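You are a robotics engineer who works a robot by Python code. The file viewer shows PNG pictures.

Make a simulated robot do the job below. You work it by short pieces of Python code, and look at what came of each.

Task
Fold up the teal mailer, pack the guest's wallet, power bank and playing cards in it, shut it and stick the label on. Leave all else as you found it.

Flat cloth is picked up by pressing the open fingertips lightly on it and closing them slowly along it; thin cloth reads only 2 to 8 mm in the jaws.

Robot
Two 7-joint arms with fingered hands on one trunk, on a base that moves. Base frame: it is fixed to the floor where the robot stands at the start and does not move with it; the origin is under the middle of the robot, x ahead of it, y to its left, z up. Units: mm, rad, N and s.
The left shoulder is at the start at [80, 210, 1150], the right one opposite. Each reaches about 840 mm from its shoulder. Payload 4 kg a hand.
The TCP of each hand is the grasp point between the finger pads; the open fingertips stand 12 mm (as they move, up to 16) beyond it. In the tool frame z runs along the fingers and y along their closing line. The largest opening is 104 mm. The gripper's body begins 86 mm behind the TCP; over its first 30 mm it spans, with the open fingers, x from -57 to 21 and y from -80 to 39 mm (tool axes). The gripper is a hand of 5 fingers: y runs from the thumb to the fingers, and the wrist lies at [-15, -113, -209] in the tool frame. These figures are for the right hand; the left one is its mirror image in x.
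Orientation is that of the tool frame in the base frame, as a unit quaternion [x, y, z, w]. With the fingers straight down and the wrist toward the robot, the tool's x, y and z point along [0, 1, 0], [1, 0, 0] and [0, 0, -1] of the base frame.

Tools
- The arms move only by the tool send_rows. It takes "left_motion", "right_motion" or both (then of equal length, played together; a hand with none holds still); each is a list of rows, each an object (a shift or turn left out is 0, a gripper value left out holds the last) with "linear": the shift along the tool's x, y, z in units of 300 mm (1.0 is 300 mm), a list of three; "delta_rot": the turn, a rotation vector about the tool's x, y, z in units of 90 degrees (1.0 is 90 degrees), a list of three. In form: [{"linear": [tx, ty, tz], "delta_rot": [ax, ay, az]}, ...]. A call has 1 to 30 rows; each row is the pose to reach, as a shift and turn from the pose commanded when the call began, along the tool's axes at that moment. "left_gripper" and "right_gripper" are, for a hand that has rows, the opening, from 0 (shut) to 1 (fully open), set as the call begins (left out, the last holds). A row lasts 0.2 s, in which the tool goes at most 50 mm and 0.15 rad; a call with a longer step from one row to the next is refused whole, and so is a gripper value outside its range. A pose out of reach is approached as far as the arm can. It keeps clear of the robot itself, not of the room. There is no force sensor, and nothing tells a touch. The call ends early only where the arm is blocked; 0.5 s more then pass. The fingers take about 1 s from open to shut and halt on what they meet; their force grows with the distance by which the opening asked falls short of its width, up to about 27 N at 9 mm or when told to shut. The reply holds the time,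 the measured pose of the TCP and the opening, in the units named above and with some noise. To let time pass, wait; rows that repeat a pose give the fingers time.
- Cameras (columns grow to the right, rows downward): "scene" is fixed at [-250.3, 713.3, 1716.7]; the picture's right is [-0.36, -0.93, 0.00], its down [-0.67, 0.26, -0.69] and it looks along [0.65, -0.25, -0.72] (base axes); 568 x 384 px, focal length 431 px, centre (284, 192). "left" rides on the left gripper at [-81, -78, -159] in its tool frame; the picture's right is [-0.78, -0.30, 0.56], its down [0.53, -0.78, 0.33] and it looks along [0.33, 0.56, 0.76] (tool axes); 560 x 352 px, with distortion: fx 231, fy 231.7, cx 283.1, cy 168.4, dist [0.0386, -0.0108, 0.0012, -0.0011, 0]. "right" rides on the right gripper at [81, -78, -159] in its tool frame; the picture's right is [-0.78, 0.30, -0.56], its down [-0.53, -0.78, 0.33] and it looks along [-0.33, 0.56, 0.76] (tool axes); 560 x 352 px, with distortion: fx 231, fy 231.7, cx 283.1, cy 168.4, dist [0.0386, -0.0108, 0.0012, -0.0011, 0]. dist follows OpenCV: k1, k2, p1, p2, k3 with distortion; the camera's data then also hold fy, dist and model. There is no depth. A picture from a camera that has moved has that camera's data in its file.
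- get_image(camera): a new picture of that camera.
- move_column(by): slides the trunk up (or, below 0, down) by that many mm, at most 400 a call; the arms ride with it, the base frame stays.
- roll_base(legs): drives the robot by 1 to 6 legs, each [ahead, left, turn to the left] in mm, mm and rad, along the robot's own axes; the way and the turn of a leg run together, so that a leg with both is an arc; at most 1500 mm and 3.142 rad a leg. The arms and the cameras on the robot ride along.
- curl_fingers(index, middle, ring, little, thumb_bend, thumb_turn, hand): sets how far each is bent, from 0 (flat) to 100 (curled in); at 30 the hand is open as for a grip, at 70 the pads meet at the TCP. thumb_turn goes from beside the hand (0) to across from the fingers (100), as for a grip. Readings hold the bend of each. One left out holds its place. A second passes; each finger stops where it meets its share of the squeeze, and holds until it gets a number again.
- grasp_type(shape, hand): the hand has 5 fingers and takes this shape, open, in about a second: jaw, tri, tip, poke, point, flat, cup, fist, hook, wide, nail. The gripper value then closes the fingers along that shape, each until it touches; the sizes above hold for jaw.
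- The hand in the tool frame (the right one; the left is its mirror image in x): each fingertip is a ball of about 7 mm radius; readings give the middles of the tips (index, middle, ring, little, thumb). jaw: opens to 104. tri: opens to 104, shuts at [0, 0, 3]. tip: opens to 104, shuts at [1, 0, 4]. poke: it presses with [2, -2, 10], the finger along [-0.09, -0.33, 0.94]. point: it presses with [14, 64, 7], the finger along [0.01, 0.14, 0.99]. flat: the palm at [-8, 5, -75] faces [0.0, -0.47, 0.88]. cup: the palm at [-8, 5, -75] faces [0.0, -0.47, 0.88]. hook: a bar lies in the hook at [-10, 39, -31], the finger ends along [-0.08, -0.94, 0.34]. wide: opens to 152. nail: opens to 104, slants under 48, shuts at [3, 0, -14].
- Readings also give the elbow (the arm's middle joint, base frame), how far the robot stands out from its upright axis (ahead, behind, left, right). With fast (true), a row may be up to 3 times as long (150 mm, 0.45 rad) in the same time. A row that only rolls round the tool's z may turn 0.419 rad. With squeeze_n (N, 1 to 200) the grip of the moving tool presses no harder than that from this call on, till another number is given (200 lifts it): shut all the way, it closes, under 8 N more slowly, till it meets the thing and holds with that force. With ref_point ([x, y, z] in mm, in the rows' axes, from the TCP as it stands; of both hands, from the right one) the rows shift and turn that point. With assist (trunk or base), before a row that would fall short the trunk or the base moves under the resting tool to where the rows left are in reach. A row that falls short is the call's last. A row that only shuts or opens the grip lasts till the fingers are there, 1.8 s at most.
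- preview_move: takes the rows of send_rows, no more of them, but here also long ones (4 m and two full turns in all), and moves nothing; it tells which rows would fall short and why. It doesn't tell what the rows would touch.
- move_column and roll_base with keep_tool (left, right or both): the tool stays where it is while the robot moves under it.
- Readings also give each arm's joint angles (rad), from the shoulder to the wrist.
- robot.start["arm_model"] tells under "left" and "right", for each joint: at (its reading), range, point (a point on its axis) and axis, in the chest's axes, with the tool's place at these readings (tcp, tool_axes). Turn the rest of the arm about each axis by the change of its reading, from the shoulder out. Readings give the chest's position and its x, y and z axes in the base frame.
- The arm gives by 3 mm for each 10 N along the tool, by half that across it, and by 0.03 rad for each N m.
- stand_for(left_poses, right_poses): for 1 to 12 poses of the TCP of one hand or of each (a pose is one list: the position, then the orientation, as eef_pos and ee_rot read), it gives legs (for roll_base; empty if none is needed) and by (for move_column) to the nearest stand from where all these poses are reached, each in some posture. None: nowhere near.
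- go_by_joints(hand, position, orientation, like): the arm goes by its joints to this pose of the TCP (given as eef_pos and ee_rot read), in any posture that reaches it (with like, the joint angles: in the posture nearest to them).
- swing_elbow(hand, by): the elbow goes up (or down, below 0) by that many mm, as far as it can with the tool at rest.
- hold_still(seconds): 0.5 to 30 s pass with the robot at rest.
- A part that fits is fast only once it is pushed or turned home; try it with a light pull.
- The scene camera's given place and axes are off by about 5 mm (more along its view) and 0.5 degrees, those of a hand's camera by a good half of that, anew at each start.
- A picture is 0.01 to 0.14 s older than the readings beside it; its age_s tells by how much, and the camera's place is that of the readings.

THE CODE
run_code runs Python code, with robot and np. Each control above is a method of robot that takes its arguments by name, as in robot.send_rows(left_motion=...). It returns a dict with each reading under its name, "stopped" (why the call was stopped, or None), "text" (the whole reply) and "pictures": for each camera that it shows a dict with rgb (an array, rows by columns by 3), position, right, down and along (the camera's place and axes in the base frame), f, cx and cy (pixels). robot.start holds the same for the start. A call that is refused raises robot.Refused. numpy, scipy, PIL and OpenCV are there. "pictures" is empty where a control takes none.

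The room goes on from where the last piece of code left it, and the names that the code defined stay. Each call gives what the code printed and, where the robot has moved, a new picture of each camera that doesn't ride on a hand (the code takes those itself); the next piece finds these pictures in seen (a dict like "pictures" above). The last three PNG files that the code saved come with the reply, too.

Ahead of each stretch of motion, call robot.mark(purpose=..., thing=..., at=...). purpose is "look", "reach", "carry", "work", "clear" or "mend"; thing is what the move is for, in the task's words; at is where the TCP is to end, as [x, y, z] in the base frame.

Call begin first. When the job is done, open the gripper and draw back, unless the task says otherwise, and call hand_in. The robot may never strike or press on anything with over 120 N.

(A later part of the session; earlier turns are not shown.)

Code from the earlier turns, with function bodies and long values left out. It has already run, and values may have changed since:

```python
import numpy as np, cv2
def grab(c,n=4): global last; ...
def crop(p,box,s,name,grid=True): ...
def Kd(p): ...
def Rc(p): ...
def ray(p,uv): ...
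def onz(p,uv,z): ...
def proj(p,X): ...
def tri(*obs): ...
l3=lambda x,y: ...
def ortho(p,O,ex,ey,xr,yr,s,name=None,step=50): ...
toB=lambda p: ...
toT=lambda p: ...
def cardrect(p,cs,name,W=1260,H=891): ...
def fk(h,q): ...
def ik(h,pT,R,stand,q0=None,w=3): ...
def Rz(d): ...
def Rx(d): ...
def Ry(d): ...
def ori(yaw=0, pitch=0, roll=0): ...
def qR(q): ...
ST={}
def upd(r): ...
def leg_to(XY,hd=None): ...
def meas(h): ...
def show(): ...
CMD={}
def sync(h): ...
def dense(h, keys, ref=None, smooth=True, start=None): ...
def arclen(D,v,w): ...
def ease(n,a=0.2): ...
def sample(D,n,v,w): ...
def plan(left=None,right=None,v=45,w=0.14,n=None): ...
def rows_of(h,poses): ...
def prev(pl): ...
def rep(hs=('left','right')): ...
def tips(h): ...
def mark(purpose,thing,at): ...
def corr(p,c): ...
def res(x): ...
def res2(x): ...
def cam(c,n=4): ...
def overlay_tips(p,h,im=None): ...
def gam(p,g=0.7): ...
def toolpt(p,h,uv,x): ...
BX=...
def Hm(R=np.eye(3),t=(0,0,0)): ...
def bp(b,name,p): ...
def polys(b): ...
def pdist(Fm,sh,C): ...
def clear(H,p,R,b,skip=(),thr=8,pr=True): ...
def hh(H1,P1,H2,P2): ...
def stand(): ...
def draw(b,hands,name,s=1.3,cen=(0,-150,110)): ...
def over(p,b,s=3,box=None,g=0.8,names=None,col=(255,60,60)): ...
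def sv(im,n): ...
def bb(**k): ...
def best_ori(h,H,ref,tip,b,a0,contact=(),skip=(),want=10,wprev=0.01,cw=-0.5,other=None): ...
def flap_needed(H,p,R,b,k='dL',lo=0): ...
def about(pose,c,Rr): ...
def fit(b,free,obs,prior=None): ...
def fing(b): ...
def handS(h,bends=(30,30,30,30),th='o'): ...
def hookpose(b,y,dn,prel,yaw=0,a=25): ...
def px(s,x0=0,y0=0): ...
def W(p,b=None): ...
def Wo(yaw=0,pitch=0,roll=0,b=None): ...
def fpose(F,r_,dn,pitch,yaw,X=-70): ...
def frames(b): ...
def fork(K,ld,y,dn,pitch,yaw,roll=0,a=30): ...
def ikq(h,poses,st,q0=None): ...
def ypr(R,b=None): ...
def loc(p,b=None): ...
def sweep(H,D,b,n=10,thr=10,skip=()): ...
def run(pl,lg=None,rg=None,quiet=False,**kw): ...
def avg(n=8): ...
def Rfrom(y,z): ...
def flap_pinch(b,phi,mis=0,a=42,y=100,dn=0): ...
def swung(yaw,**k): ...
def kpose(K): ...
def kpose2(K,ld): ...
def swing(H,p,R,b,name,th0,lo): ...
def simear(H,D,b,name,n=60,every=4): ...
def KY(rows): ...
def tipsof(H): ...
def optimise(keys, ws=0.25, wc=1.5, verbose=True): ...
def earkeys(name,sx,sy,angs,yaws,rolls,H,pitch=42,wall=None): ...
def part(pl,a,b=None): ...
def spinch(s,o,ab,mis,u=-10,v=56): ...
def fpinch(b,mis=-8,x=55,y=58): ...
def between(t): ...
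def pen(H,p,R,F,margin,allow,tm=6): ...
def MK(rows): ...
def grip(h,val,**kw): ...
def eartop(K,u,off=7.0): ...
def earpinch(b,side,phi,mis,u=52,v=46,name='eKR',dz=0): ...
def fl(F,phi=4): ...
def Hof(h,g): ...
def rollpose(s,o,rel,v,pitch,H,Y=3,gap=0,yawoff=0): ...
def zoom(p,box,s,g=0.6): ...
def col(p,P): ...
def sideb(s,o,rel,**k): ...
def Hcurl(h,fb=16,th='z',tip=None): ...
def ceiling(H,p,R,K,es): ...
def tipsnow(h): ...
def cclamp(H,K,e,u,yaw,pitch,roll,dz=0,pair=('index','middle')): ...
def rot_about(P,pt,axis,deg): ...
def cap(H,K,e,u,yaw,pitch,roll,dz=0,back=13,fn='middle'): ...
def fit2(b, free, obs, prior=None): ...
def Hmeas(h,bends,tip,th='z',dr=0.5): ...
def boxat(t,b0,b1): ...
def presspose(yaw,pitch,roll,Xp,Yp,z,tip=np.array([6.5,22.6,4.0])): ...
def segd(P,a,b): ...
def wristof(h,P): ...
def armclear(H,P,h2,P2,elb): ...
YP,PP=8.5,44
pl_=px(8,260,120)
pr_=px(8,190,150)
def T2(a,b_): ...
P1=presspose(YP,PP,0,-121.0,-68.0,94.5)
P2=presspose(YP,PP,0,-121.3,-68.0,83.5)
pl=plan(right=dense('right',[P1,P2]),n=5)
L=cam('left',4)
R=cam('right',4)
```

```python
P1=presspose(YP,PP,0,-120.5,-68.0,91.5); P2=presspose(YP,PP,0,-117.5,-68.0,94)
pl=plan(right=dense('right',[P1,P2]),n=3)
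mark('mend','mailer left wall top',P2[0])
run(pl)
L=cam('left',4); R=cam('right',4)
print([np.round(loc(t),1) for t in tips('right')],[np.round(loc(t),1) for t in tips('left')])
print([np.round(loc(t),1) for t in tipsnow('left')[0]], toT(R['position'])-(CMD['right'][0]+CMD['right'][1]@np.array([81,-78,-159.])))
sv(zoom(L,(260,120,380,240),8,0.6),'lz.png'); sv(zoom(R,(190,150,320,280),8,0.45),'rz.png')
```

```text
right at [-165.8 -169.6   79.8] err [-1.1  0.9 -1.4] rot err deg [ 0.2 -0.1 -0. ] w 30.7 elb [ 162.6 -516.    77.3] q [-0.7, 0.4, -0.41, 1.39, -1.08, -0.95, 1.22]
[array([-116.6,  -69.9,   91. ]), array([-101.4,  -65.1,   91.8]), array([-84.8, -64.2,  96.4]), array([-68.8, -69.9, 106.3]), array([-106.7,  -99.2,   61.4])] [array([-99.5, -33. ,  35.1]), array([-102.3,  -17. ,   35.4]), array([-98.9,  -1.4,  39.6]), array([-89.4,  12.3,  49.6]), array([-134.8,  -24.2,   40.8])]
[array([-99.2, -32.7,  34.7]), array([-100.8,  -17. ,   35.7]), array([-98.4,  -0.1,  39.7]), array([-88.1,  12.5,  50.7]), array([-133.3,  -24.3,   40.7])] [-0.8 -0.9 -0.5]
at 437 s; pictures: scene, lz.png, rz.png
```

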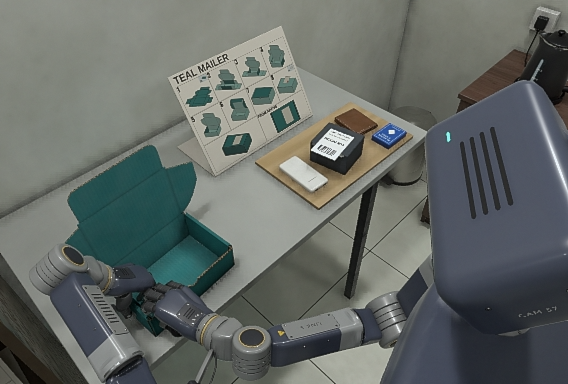

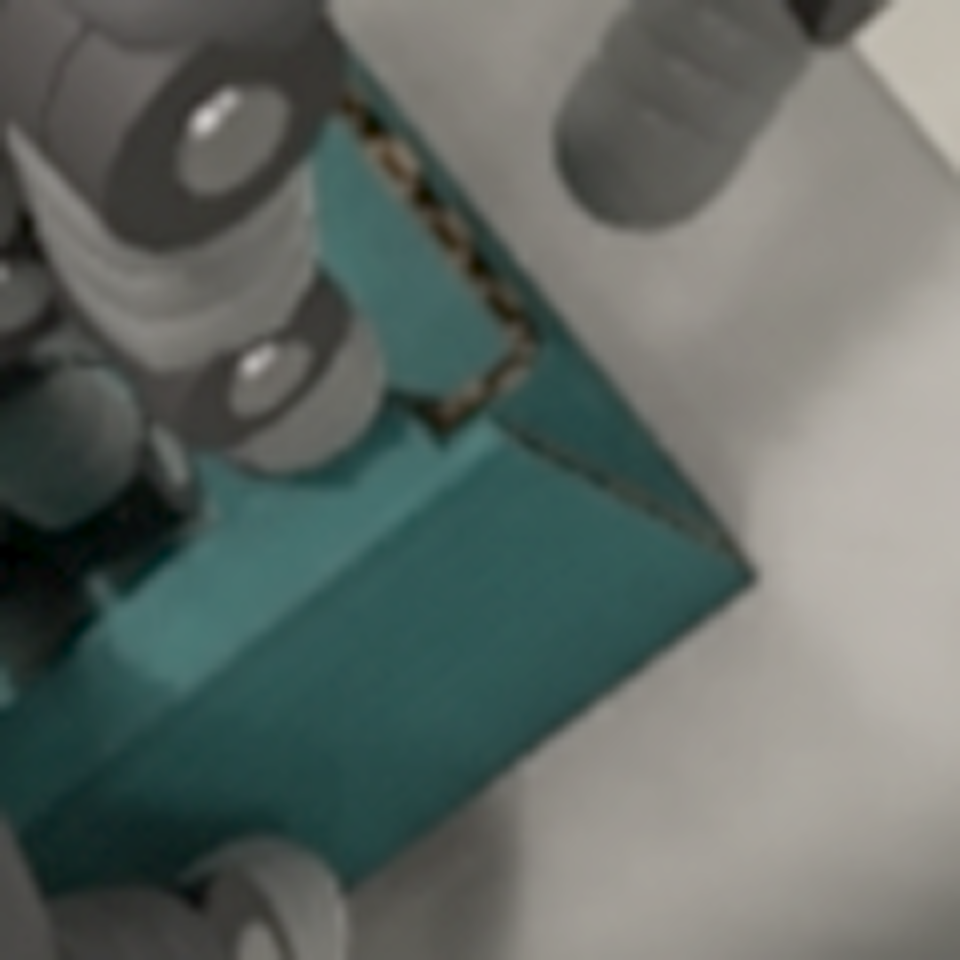

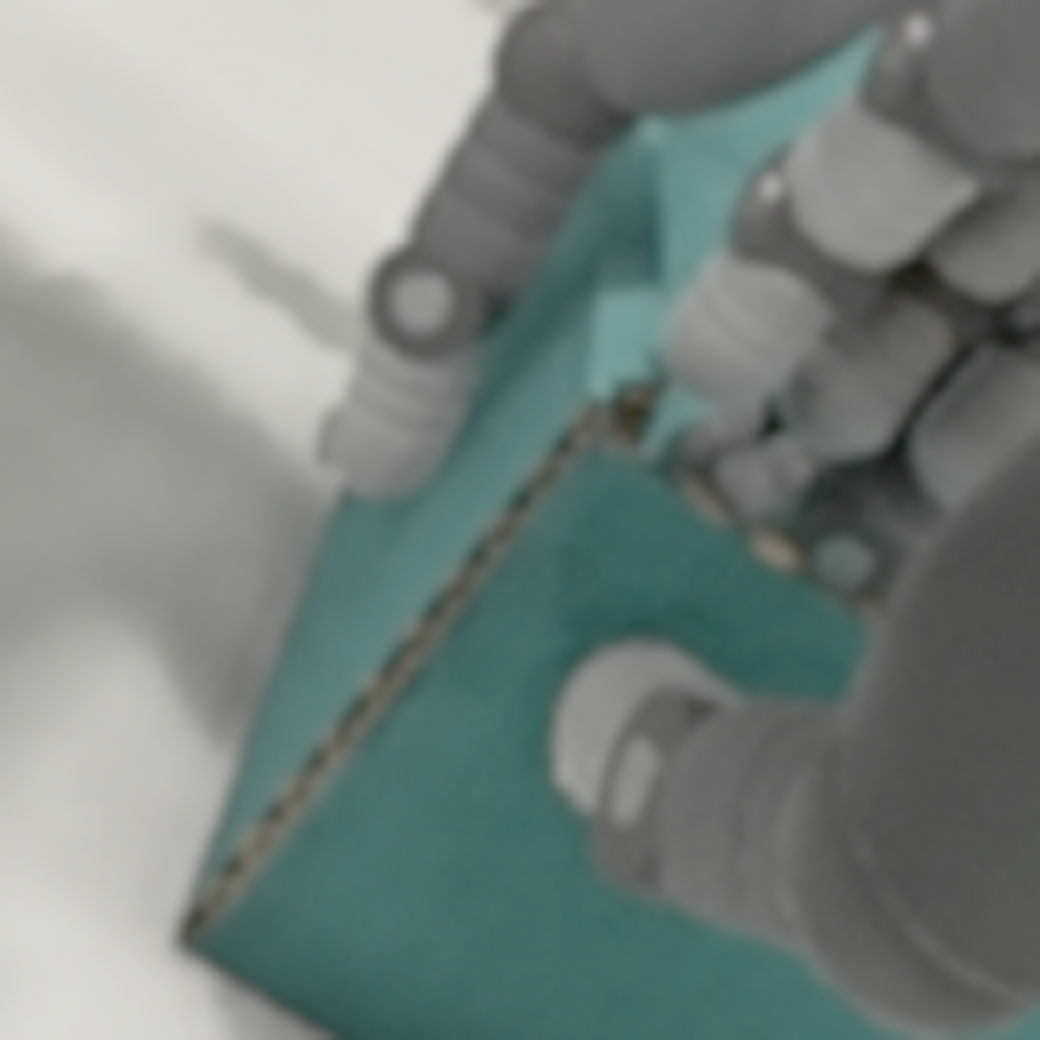

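```python
P2=presspose(YP,PP,0,-118.3,-68.0,82.5)
pl=plan(right=dense('right',[P2]),n=4)
mark('work','mailer left wall top',P2[0])
run(pl)
L=cam('left',4); R=cam('right',4)
print([np.round(loc(t),1) for t in tips('right')],[np.round(loc(t),1) for t in tips('left')])
print([np.round(loc(t),1) for t in tipsnow('left')[0]], toT(R['position'])-(CMD['right'][0]+CMD['right'][1]@np.array([81,-78,-159.])))
sv(zoom(L,(260,120,380,240),8,0.6),'lz.png'); sv(zoom(R,(190,150,320,280),8,0.45),'rz.png')
```

```text
right at [-166.2 -171.1   74.7] err [-0.7 -0.5  5. ] rot err deg [0.7 0.4 0.1] w 31.9 elb [ 163.4 -516.9   77. ] q [-0.7, 0.4, -0.41, 1.37, -1.11, -0.93, 1.26]
[array([-118.1,  -66.1,   89.7]), array([-101.9,  -66.6,   86.9]), array([-85.2, -65.7,  91.3]), array([-69.1, -71.5, 101. ]), array([-107.3, -100.4,   56.1])] [array([-105. ,  -34.6,   36.1]), array([-101.5,  -17.5,   35.1]), array([-98.1,  -1.9,  39.2]), array([-88.6,  11.8,  49.3]), array([-132.6,  -25. ,   41.7])]
[array([-104.6,  -34.3,   36.7]), array([-100.8,  -17. ,   35.7]), array([-98.4,  -0.1,  39.7]), array([-88.1,  12.5,  50.7]), array([-133.3,  -24.3,   41.7])] [ 0.1 -3.1  3. ]
at 439 s; pictures: scene, lz.png, rz.png
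```

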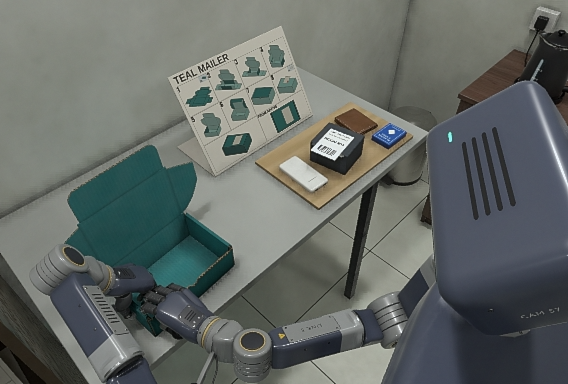

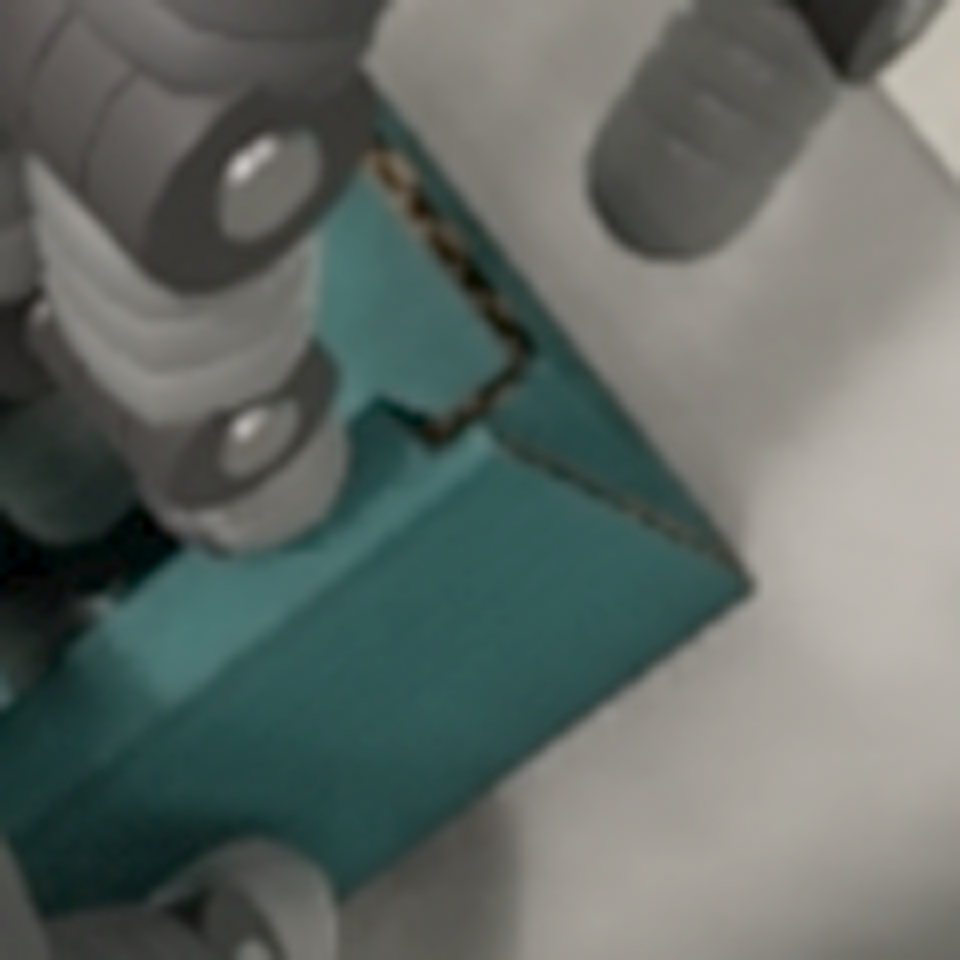

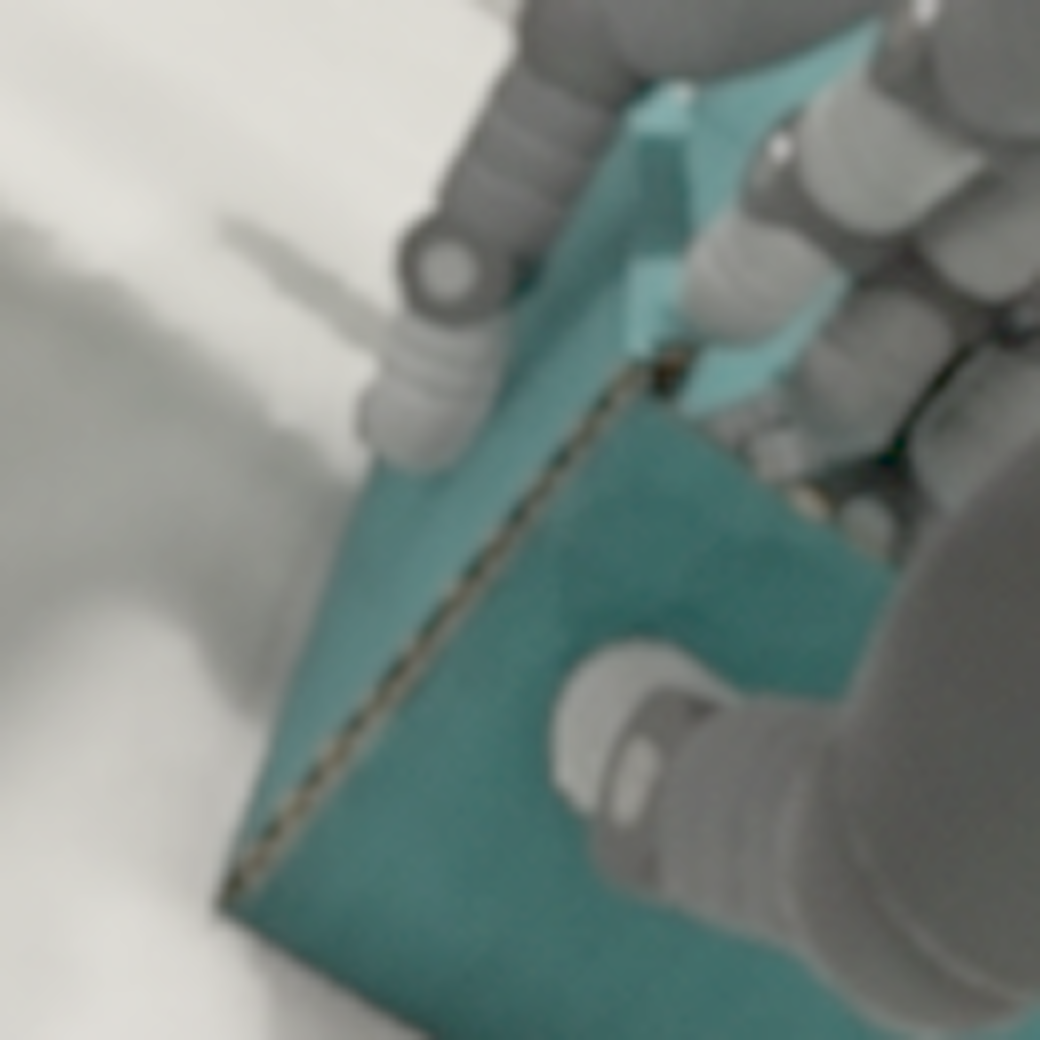

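```python
mark('work','mailer left inner wall',CMD['left'][0])
r=robot.curl_fingers(hand='left',index=76,middle=76,ring=76,little=68); upd(r)
print(r['left_bend'],r['left_fingertips'],r['t']); rep()
print([k for k in r if k not in ST or 'click' in str(r[k])], 'click' in r['text'])
L=cam('left',4); R=cam('right',4)
print([np.round(loc(t),1) for t in tips('right')],[np.round(loc(t),1) for t in tips('left')])
print([np.round(loc(t),1) for t in tipsnow('left')[0]], toT(R['position'])-(CMD['right'][0]+CMD['right'][1]@np.array([81,-78,-159.])))
sv(zoom(L,(260,120,380,240),8,0.6),'lz.png'); sv(zoom(R,(190,150,320,280),8,0.45),'rz.png')
```

```text
[74.0, 75.0, 76.0, 68.0, 59.0, 100.0] [[-5.0, -0.1, -0.4], [10.1, -4.0, -6.1], [26.1, -4.6, -10.2], [41.4, 11.7, -12.5], [-0.8, -22.7, 2.9]] 440.3
left at [-175.6 -112.6   41.3] err [0.9 0.2 0.3] rot err deg [ 0.  -0.1  0. ] w 7.3 elb [-279.8 -384.7  170.2] q [0.32, 0.95, -0.45, 0.95, 0.9, -1.79, -1.44]
right at [-164.8 -168.9   74.5] err [0.7 1.6 4.8] rot err deg [ 0.9  0.5 -0. ] w 31.7 elb [ 165.  -514.1   74.2] q [-0.7, 0.4, -0.41, 1.37, -1.11, -0.93, 1.26]
['text', 'pictures'] False
[array([-117. ,  -66.3,   88.1]), array([-100.3,  -64.7,   86.7]), array([-83.6, -63.8,  91.1]), array([-67.5, -69.7, 100.8]), array([-105.8,  -98.4,   55.8])] [array([-115.2,  -32.2,   41.7]), array([-116.4,  -16.9,   47.9]), array([-114.5,   -1. ,   52. ]), array([-96.3,  12.2,  52.1]), array([-137.4,  -25.3,   41.6])]
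[array([-114.8,  -32.1,   42.7]), array([-115.6,  -16.9,   47.7]), array([-114.5,   -0.4,   52.7]), array([-95.7,  13.3,  51.7]), array([-136.9,  -24.6,   41.7])] [-1.9 -0.8  4.4]
at 440 s; pictures: scene, lz.png, rz.png
```

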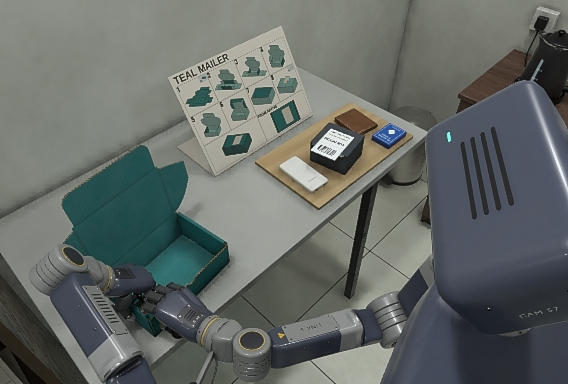

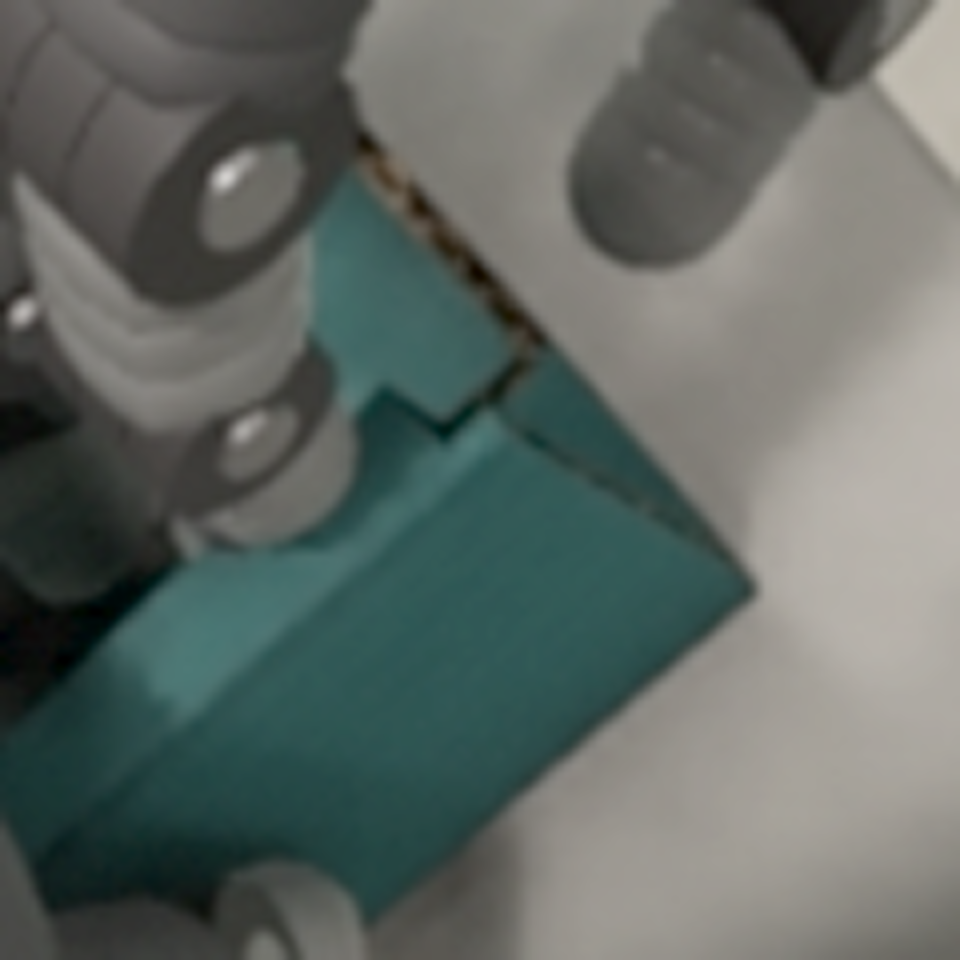

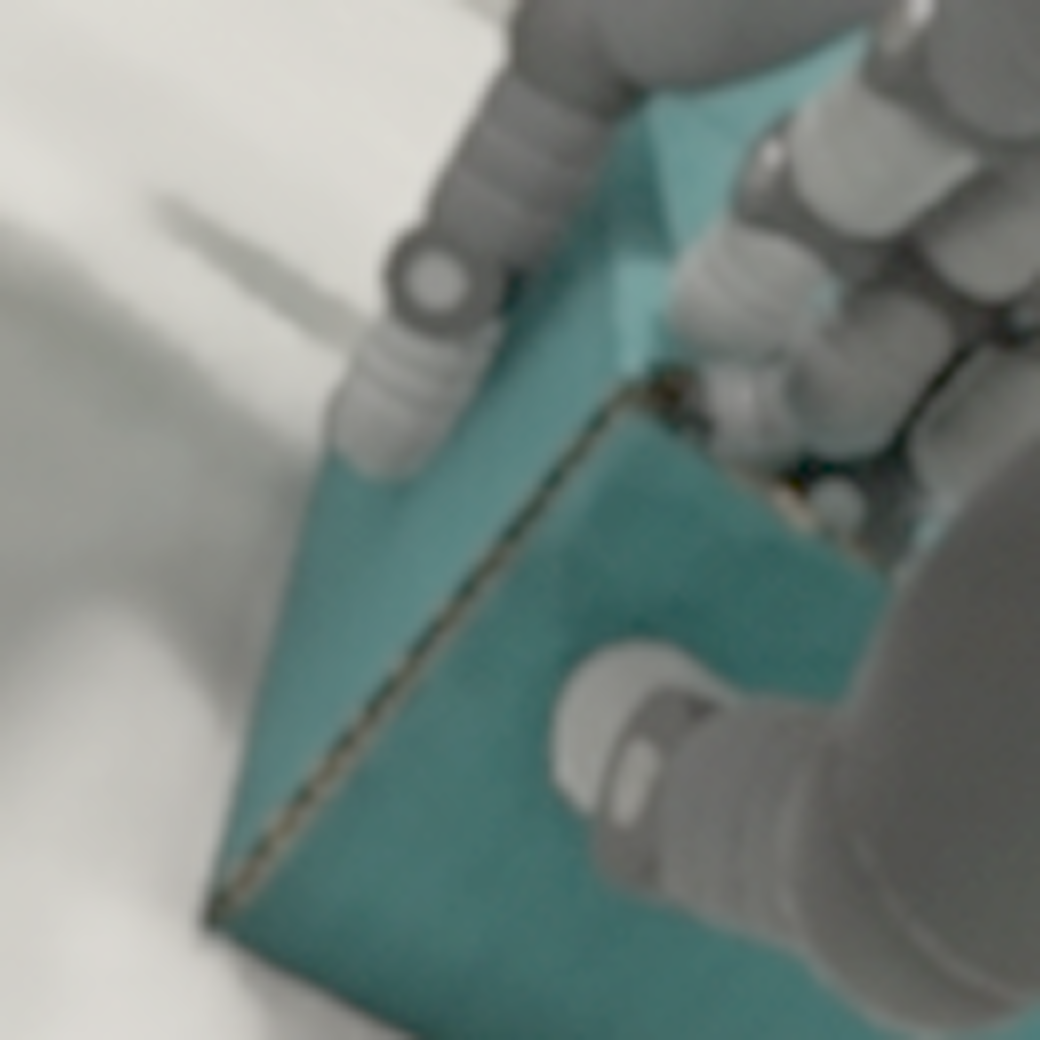

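```python
mark('clear','mailer left side wall',CMD['left'][0])
r=robot.curl_fingers(hand='left',index=56,middle=56,ring=56,little=56,thumb_bend=50); upd(r)
print(r['left_bend'],r['left_fingertips'],r['t'])
P1=presspose(YP,PP,0,-118.0,-68.5,94); P2=presspose(YP+6,PP-2,0,-98,-82,110)
mark('clear','mailer left side wall',P2[0])
run(plan(right=dense('right',[P1,P2]),n=4))
L=cam('left',6); R=cam('right',6); S=cam('scene',6)
print([np.round(loc(t),1) for t in tipsnow('left')[0]])
sv(zoom(L,(230,110,390,290),6,0.6),'lz.png'); sv(zoom(R,(170,120,330,280),7,0.45),'rz.png'); sv(over(S,BX,4,(60,100,360,384)),'s4.png')
```

```text
[60.0, 58.0, 56.0, 56.0, 51.0, 100.0] [[-3.9, 21.6, 1.8], [10.5, 23.8, 3.4], [26.9, 26.4, 0.3], [43.5, 28.0, -11.5], [2.3, -34.3, 4.1]] 442.4
right at [-143.2 -182.7   97.9] err [-0.8 -0.5  0. ] rot err deg [ 0.3  0.  -0.1] w 31.7 elb [ 186.4 -533.3   68.6] q [-0.62, 0.31, -0.39, 1.6, -0.89, -0.86, 0.96]
[array([-91.2, -34.8,  36.7]), array([-89.7, -19.6,  34.7]), array([-85.6,  -3.7,  37.7]), array([-80. ,  12.7,  49.7]), array([-148.4,  -20.6,   42.7])]
at 444 s; pictures: scene, lz.png, rz.png, s4.png
```

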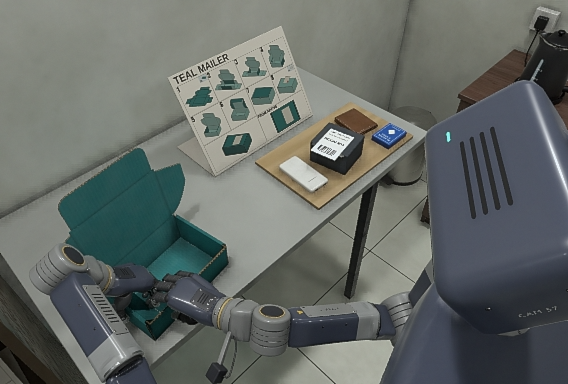

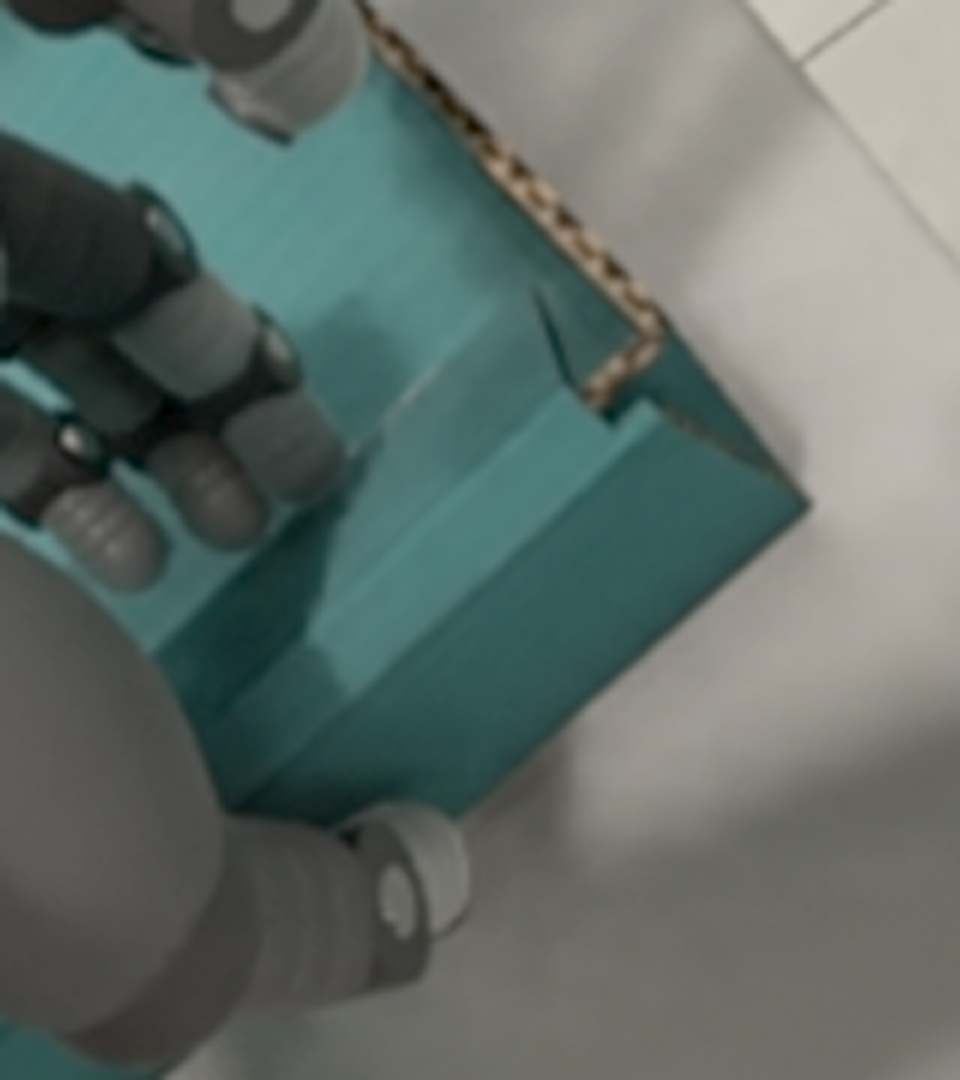

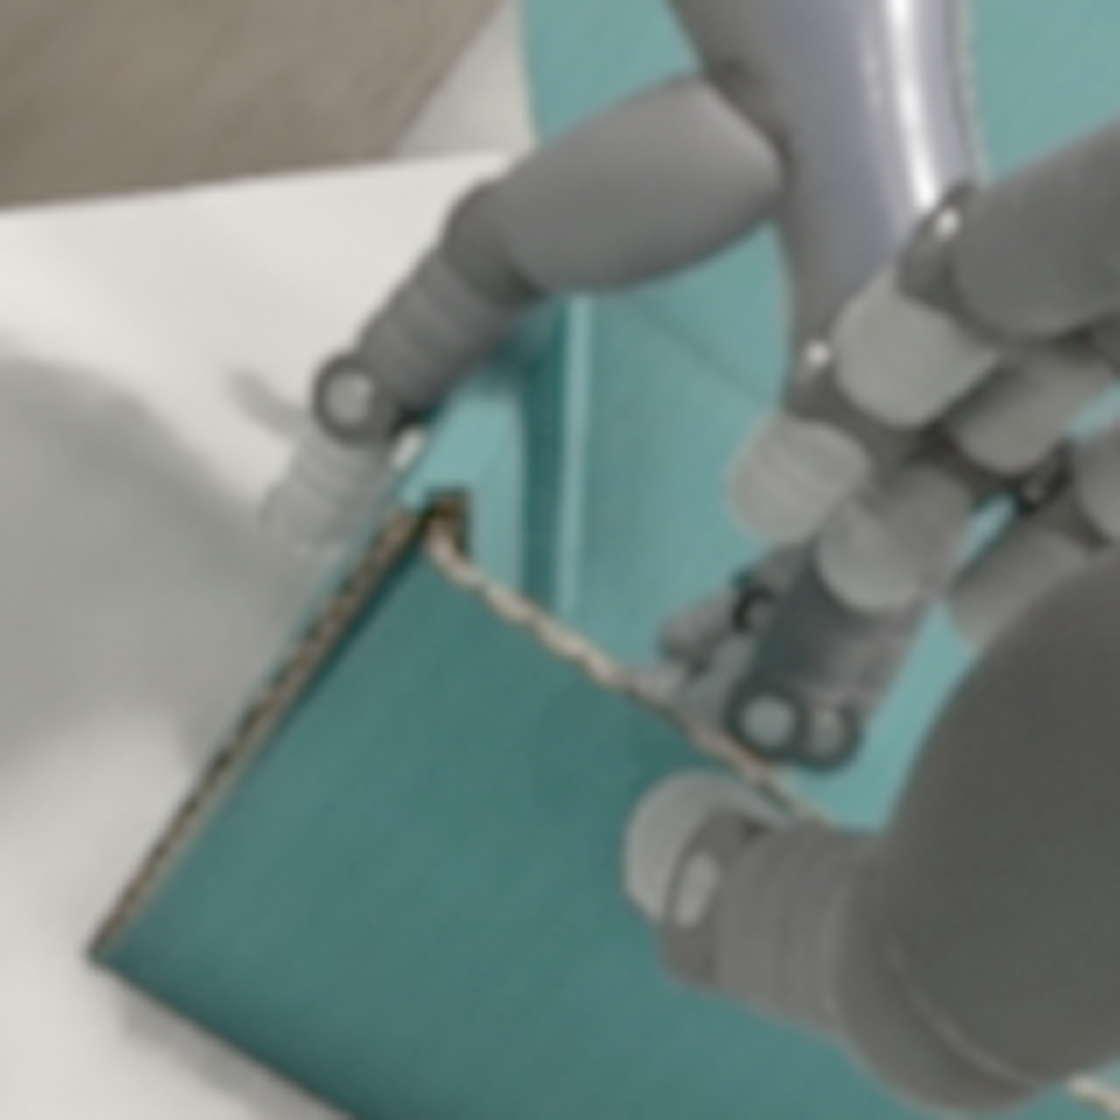

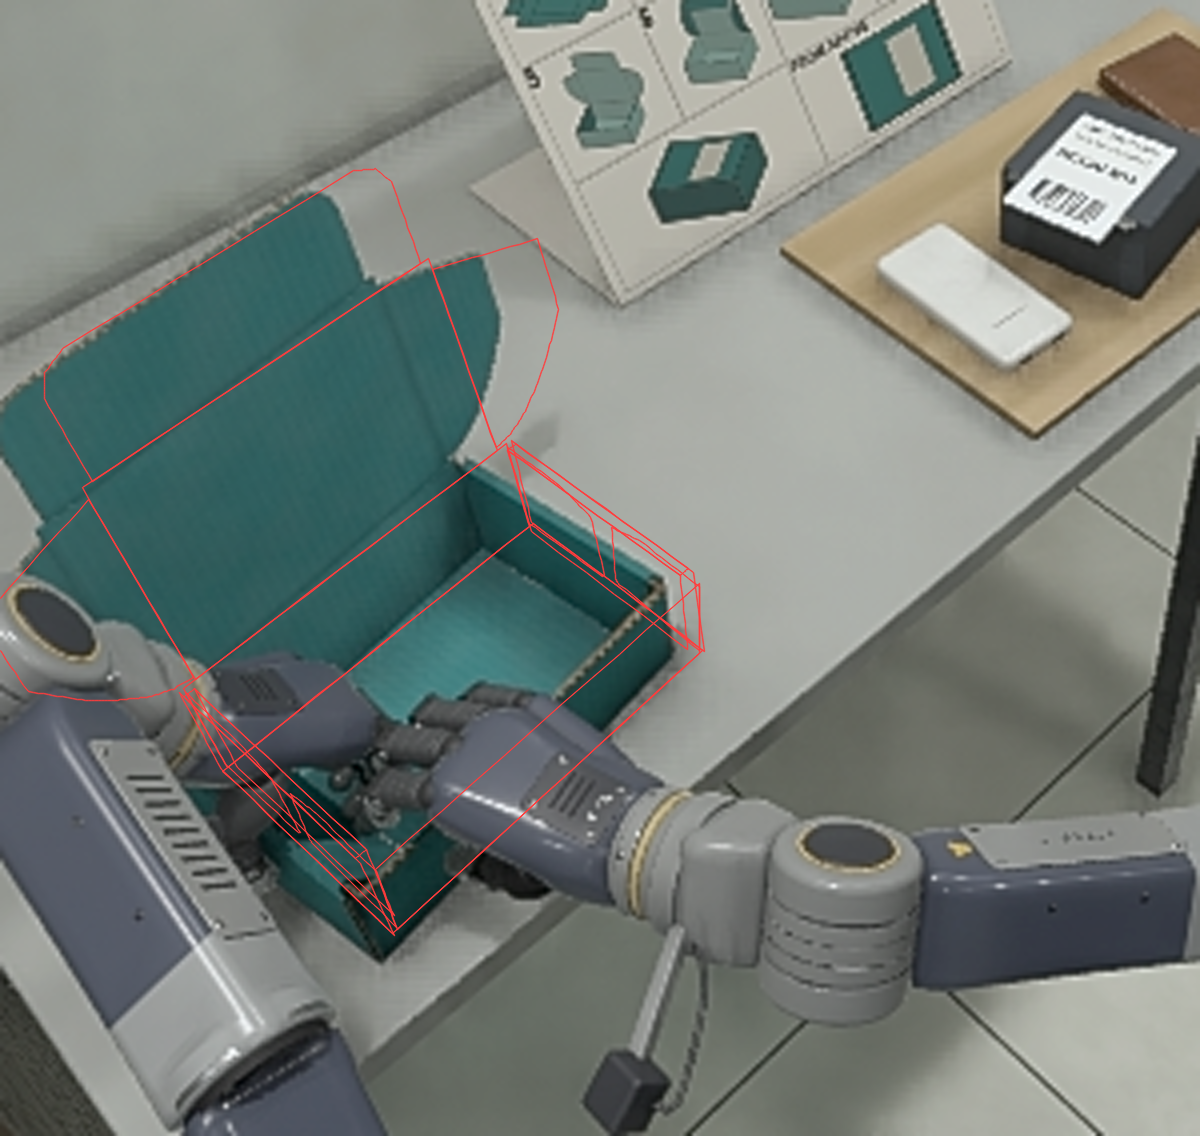

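```python
mark('mend','mailer left inner wall',CMD['left'][0])
r=robot.send_rows(left_motion=[{"linear":[0,0,0]}],left_gripper=0.0,squeeze_n=6); upd(r)
print(r['t'],r['left_width'],r['left_bend'],r['left_fingertips'])
L=cam('left',6); R=cam('right',6); S=cam('scene',4)
a,b_=tipsnow('left'); print(b_,[np.round(loc(t),1) for t in a])
sv(zoom(L,(230,110,390,290),6,0.6),'lz.png'); sv(zoom(R,(170,120,330,280),7,0.45),'rz.png'); sv(over(S,BX,4,(60,100,360,384)),'s4.png')
```

```text
444.9 38.3 [55.0, 57.0, 60.0, 59.0, 55.0, 100.0] [[-5.7, 26.5, 4.4], [11.2, 23.9, 3.9], [26.5, 21.3, -0.2], [43.1, 24.4, -12.5], [1.1, -28.0, 3.0]]
[[ -4.9  18.9   2.7]
 [ 11.4  15.6   2.2]
 [ 27.9  14.2  -0.7]
 [ 43.5  16.7 -12.1]
 [  0.5 -17.1   1.7]] [array([-97.9, -34.5,  35.7]), array([-99.1, -17.9,  36.7]), array([-98. ,  -1.4,  39.7]), array([-92.1,  13.6,  50.7]), array([-132.4,  -24.8,   41.7])]
at 447 s; pictures: scene, lz.png, rz.png, s4.png
```

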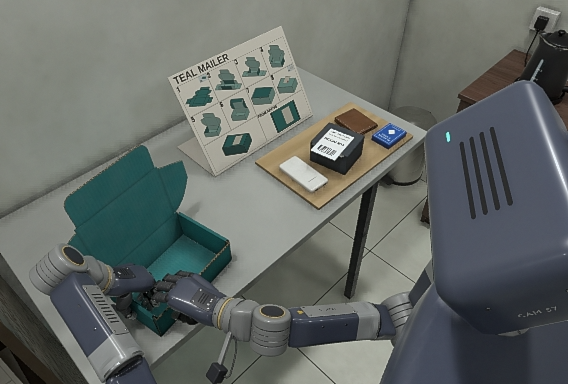

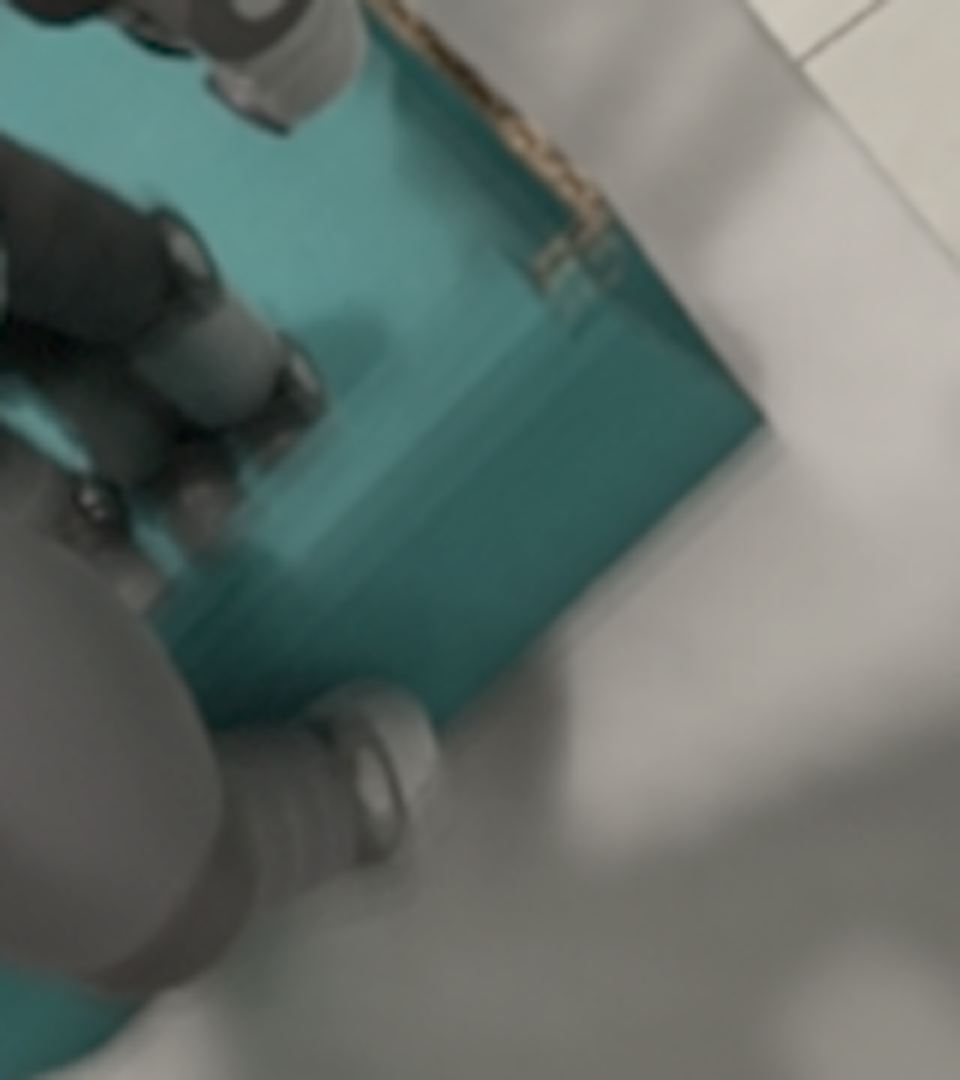

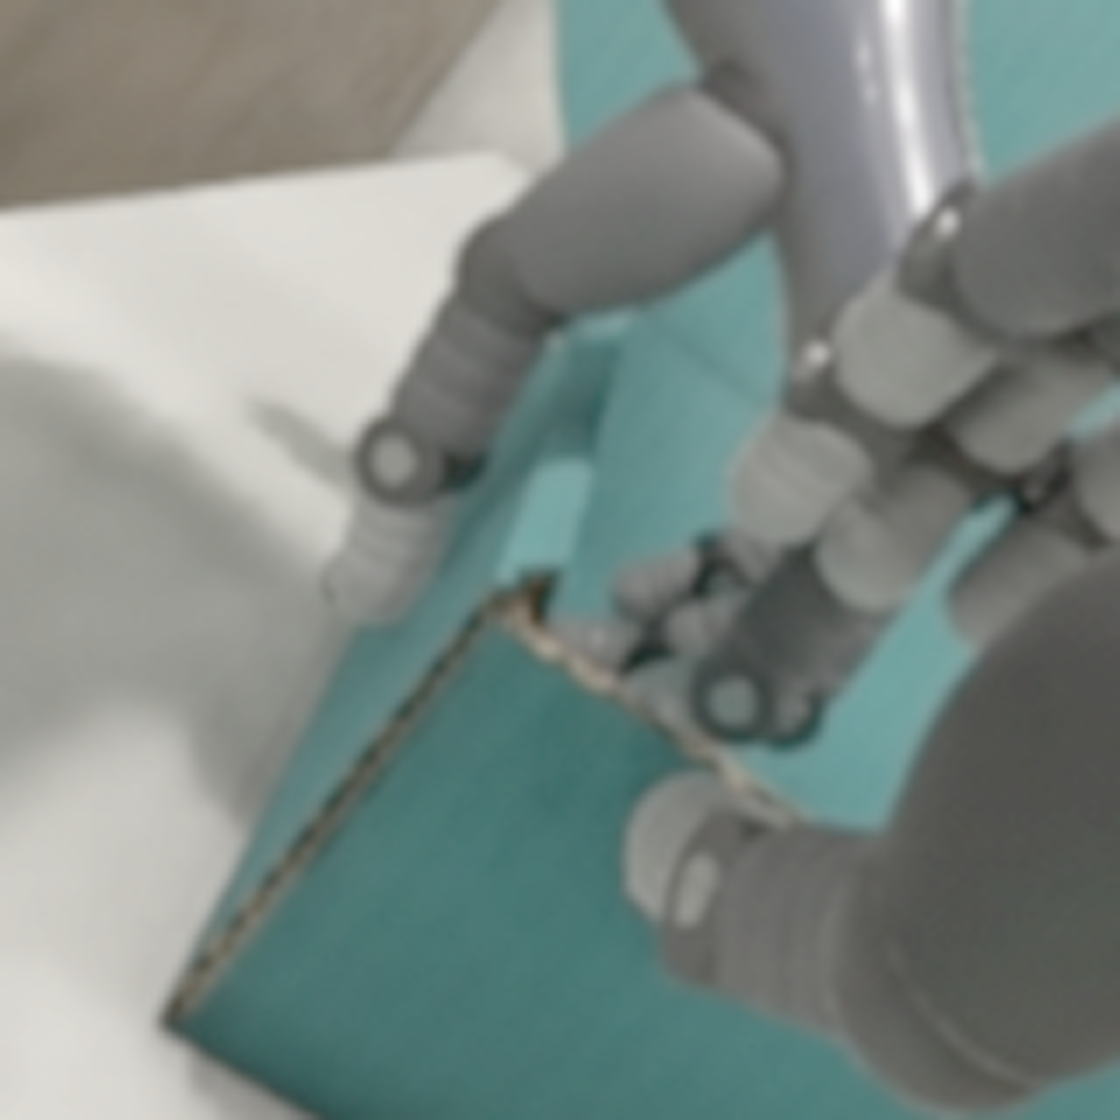

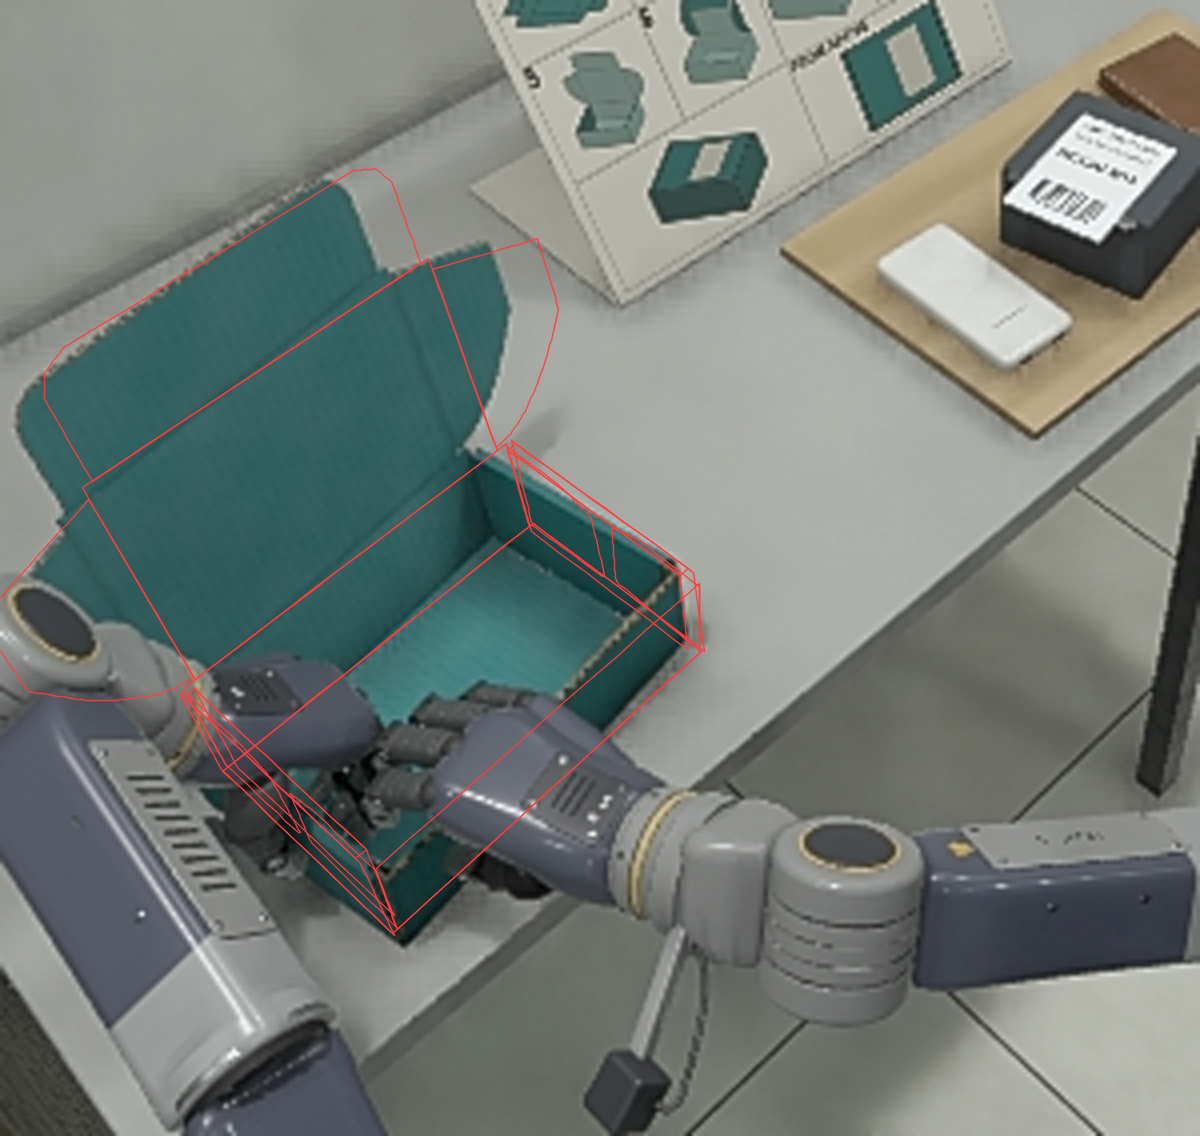

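```python
L=cam('left',6); R=cam('right',6); S=cam('scene',4)
a,b_=tipsnow('left'); print(b_,[np.round(loc(t),1) for t in a])
sv(zoom(L,(260,110,380,230),9,0.6),'lz.png'); sv(zoom(R,(185,160,295,275),9,0.45),'rz.png')
```

```text
[[ -4.9  18.9   2.7]
 [ 11.4  15.6   2.2]
 [ 27.9  14.2  -0.7]
 [ 43.5  16.7 -12.1]
 [  0.5 -17.1   1.7]] [array([-97.9, -34.5,  35.7]), array([-99.1, -17.9,  36.7]), array([-98. ,  -1.4,  39.7]), array([-92.1,  13.6,  50.7]), array([-132.4,  -24.8,   41.7])]
at 447 s; pictures: scene, lz.png, rz.png
```

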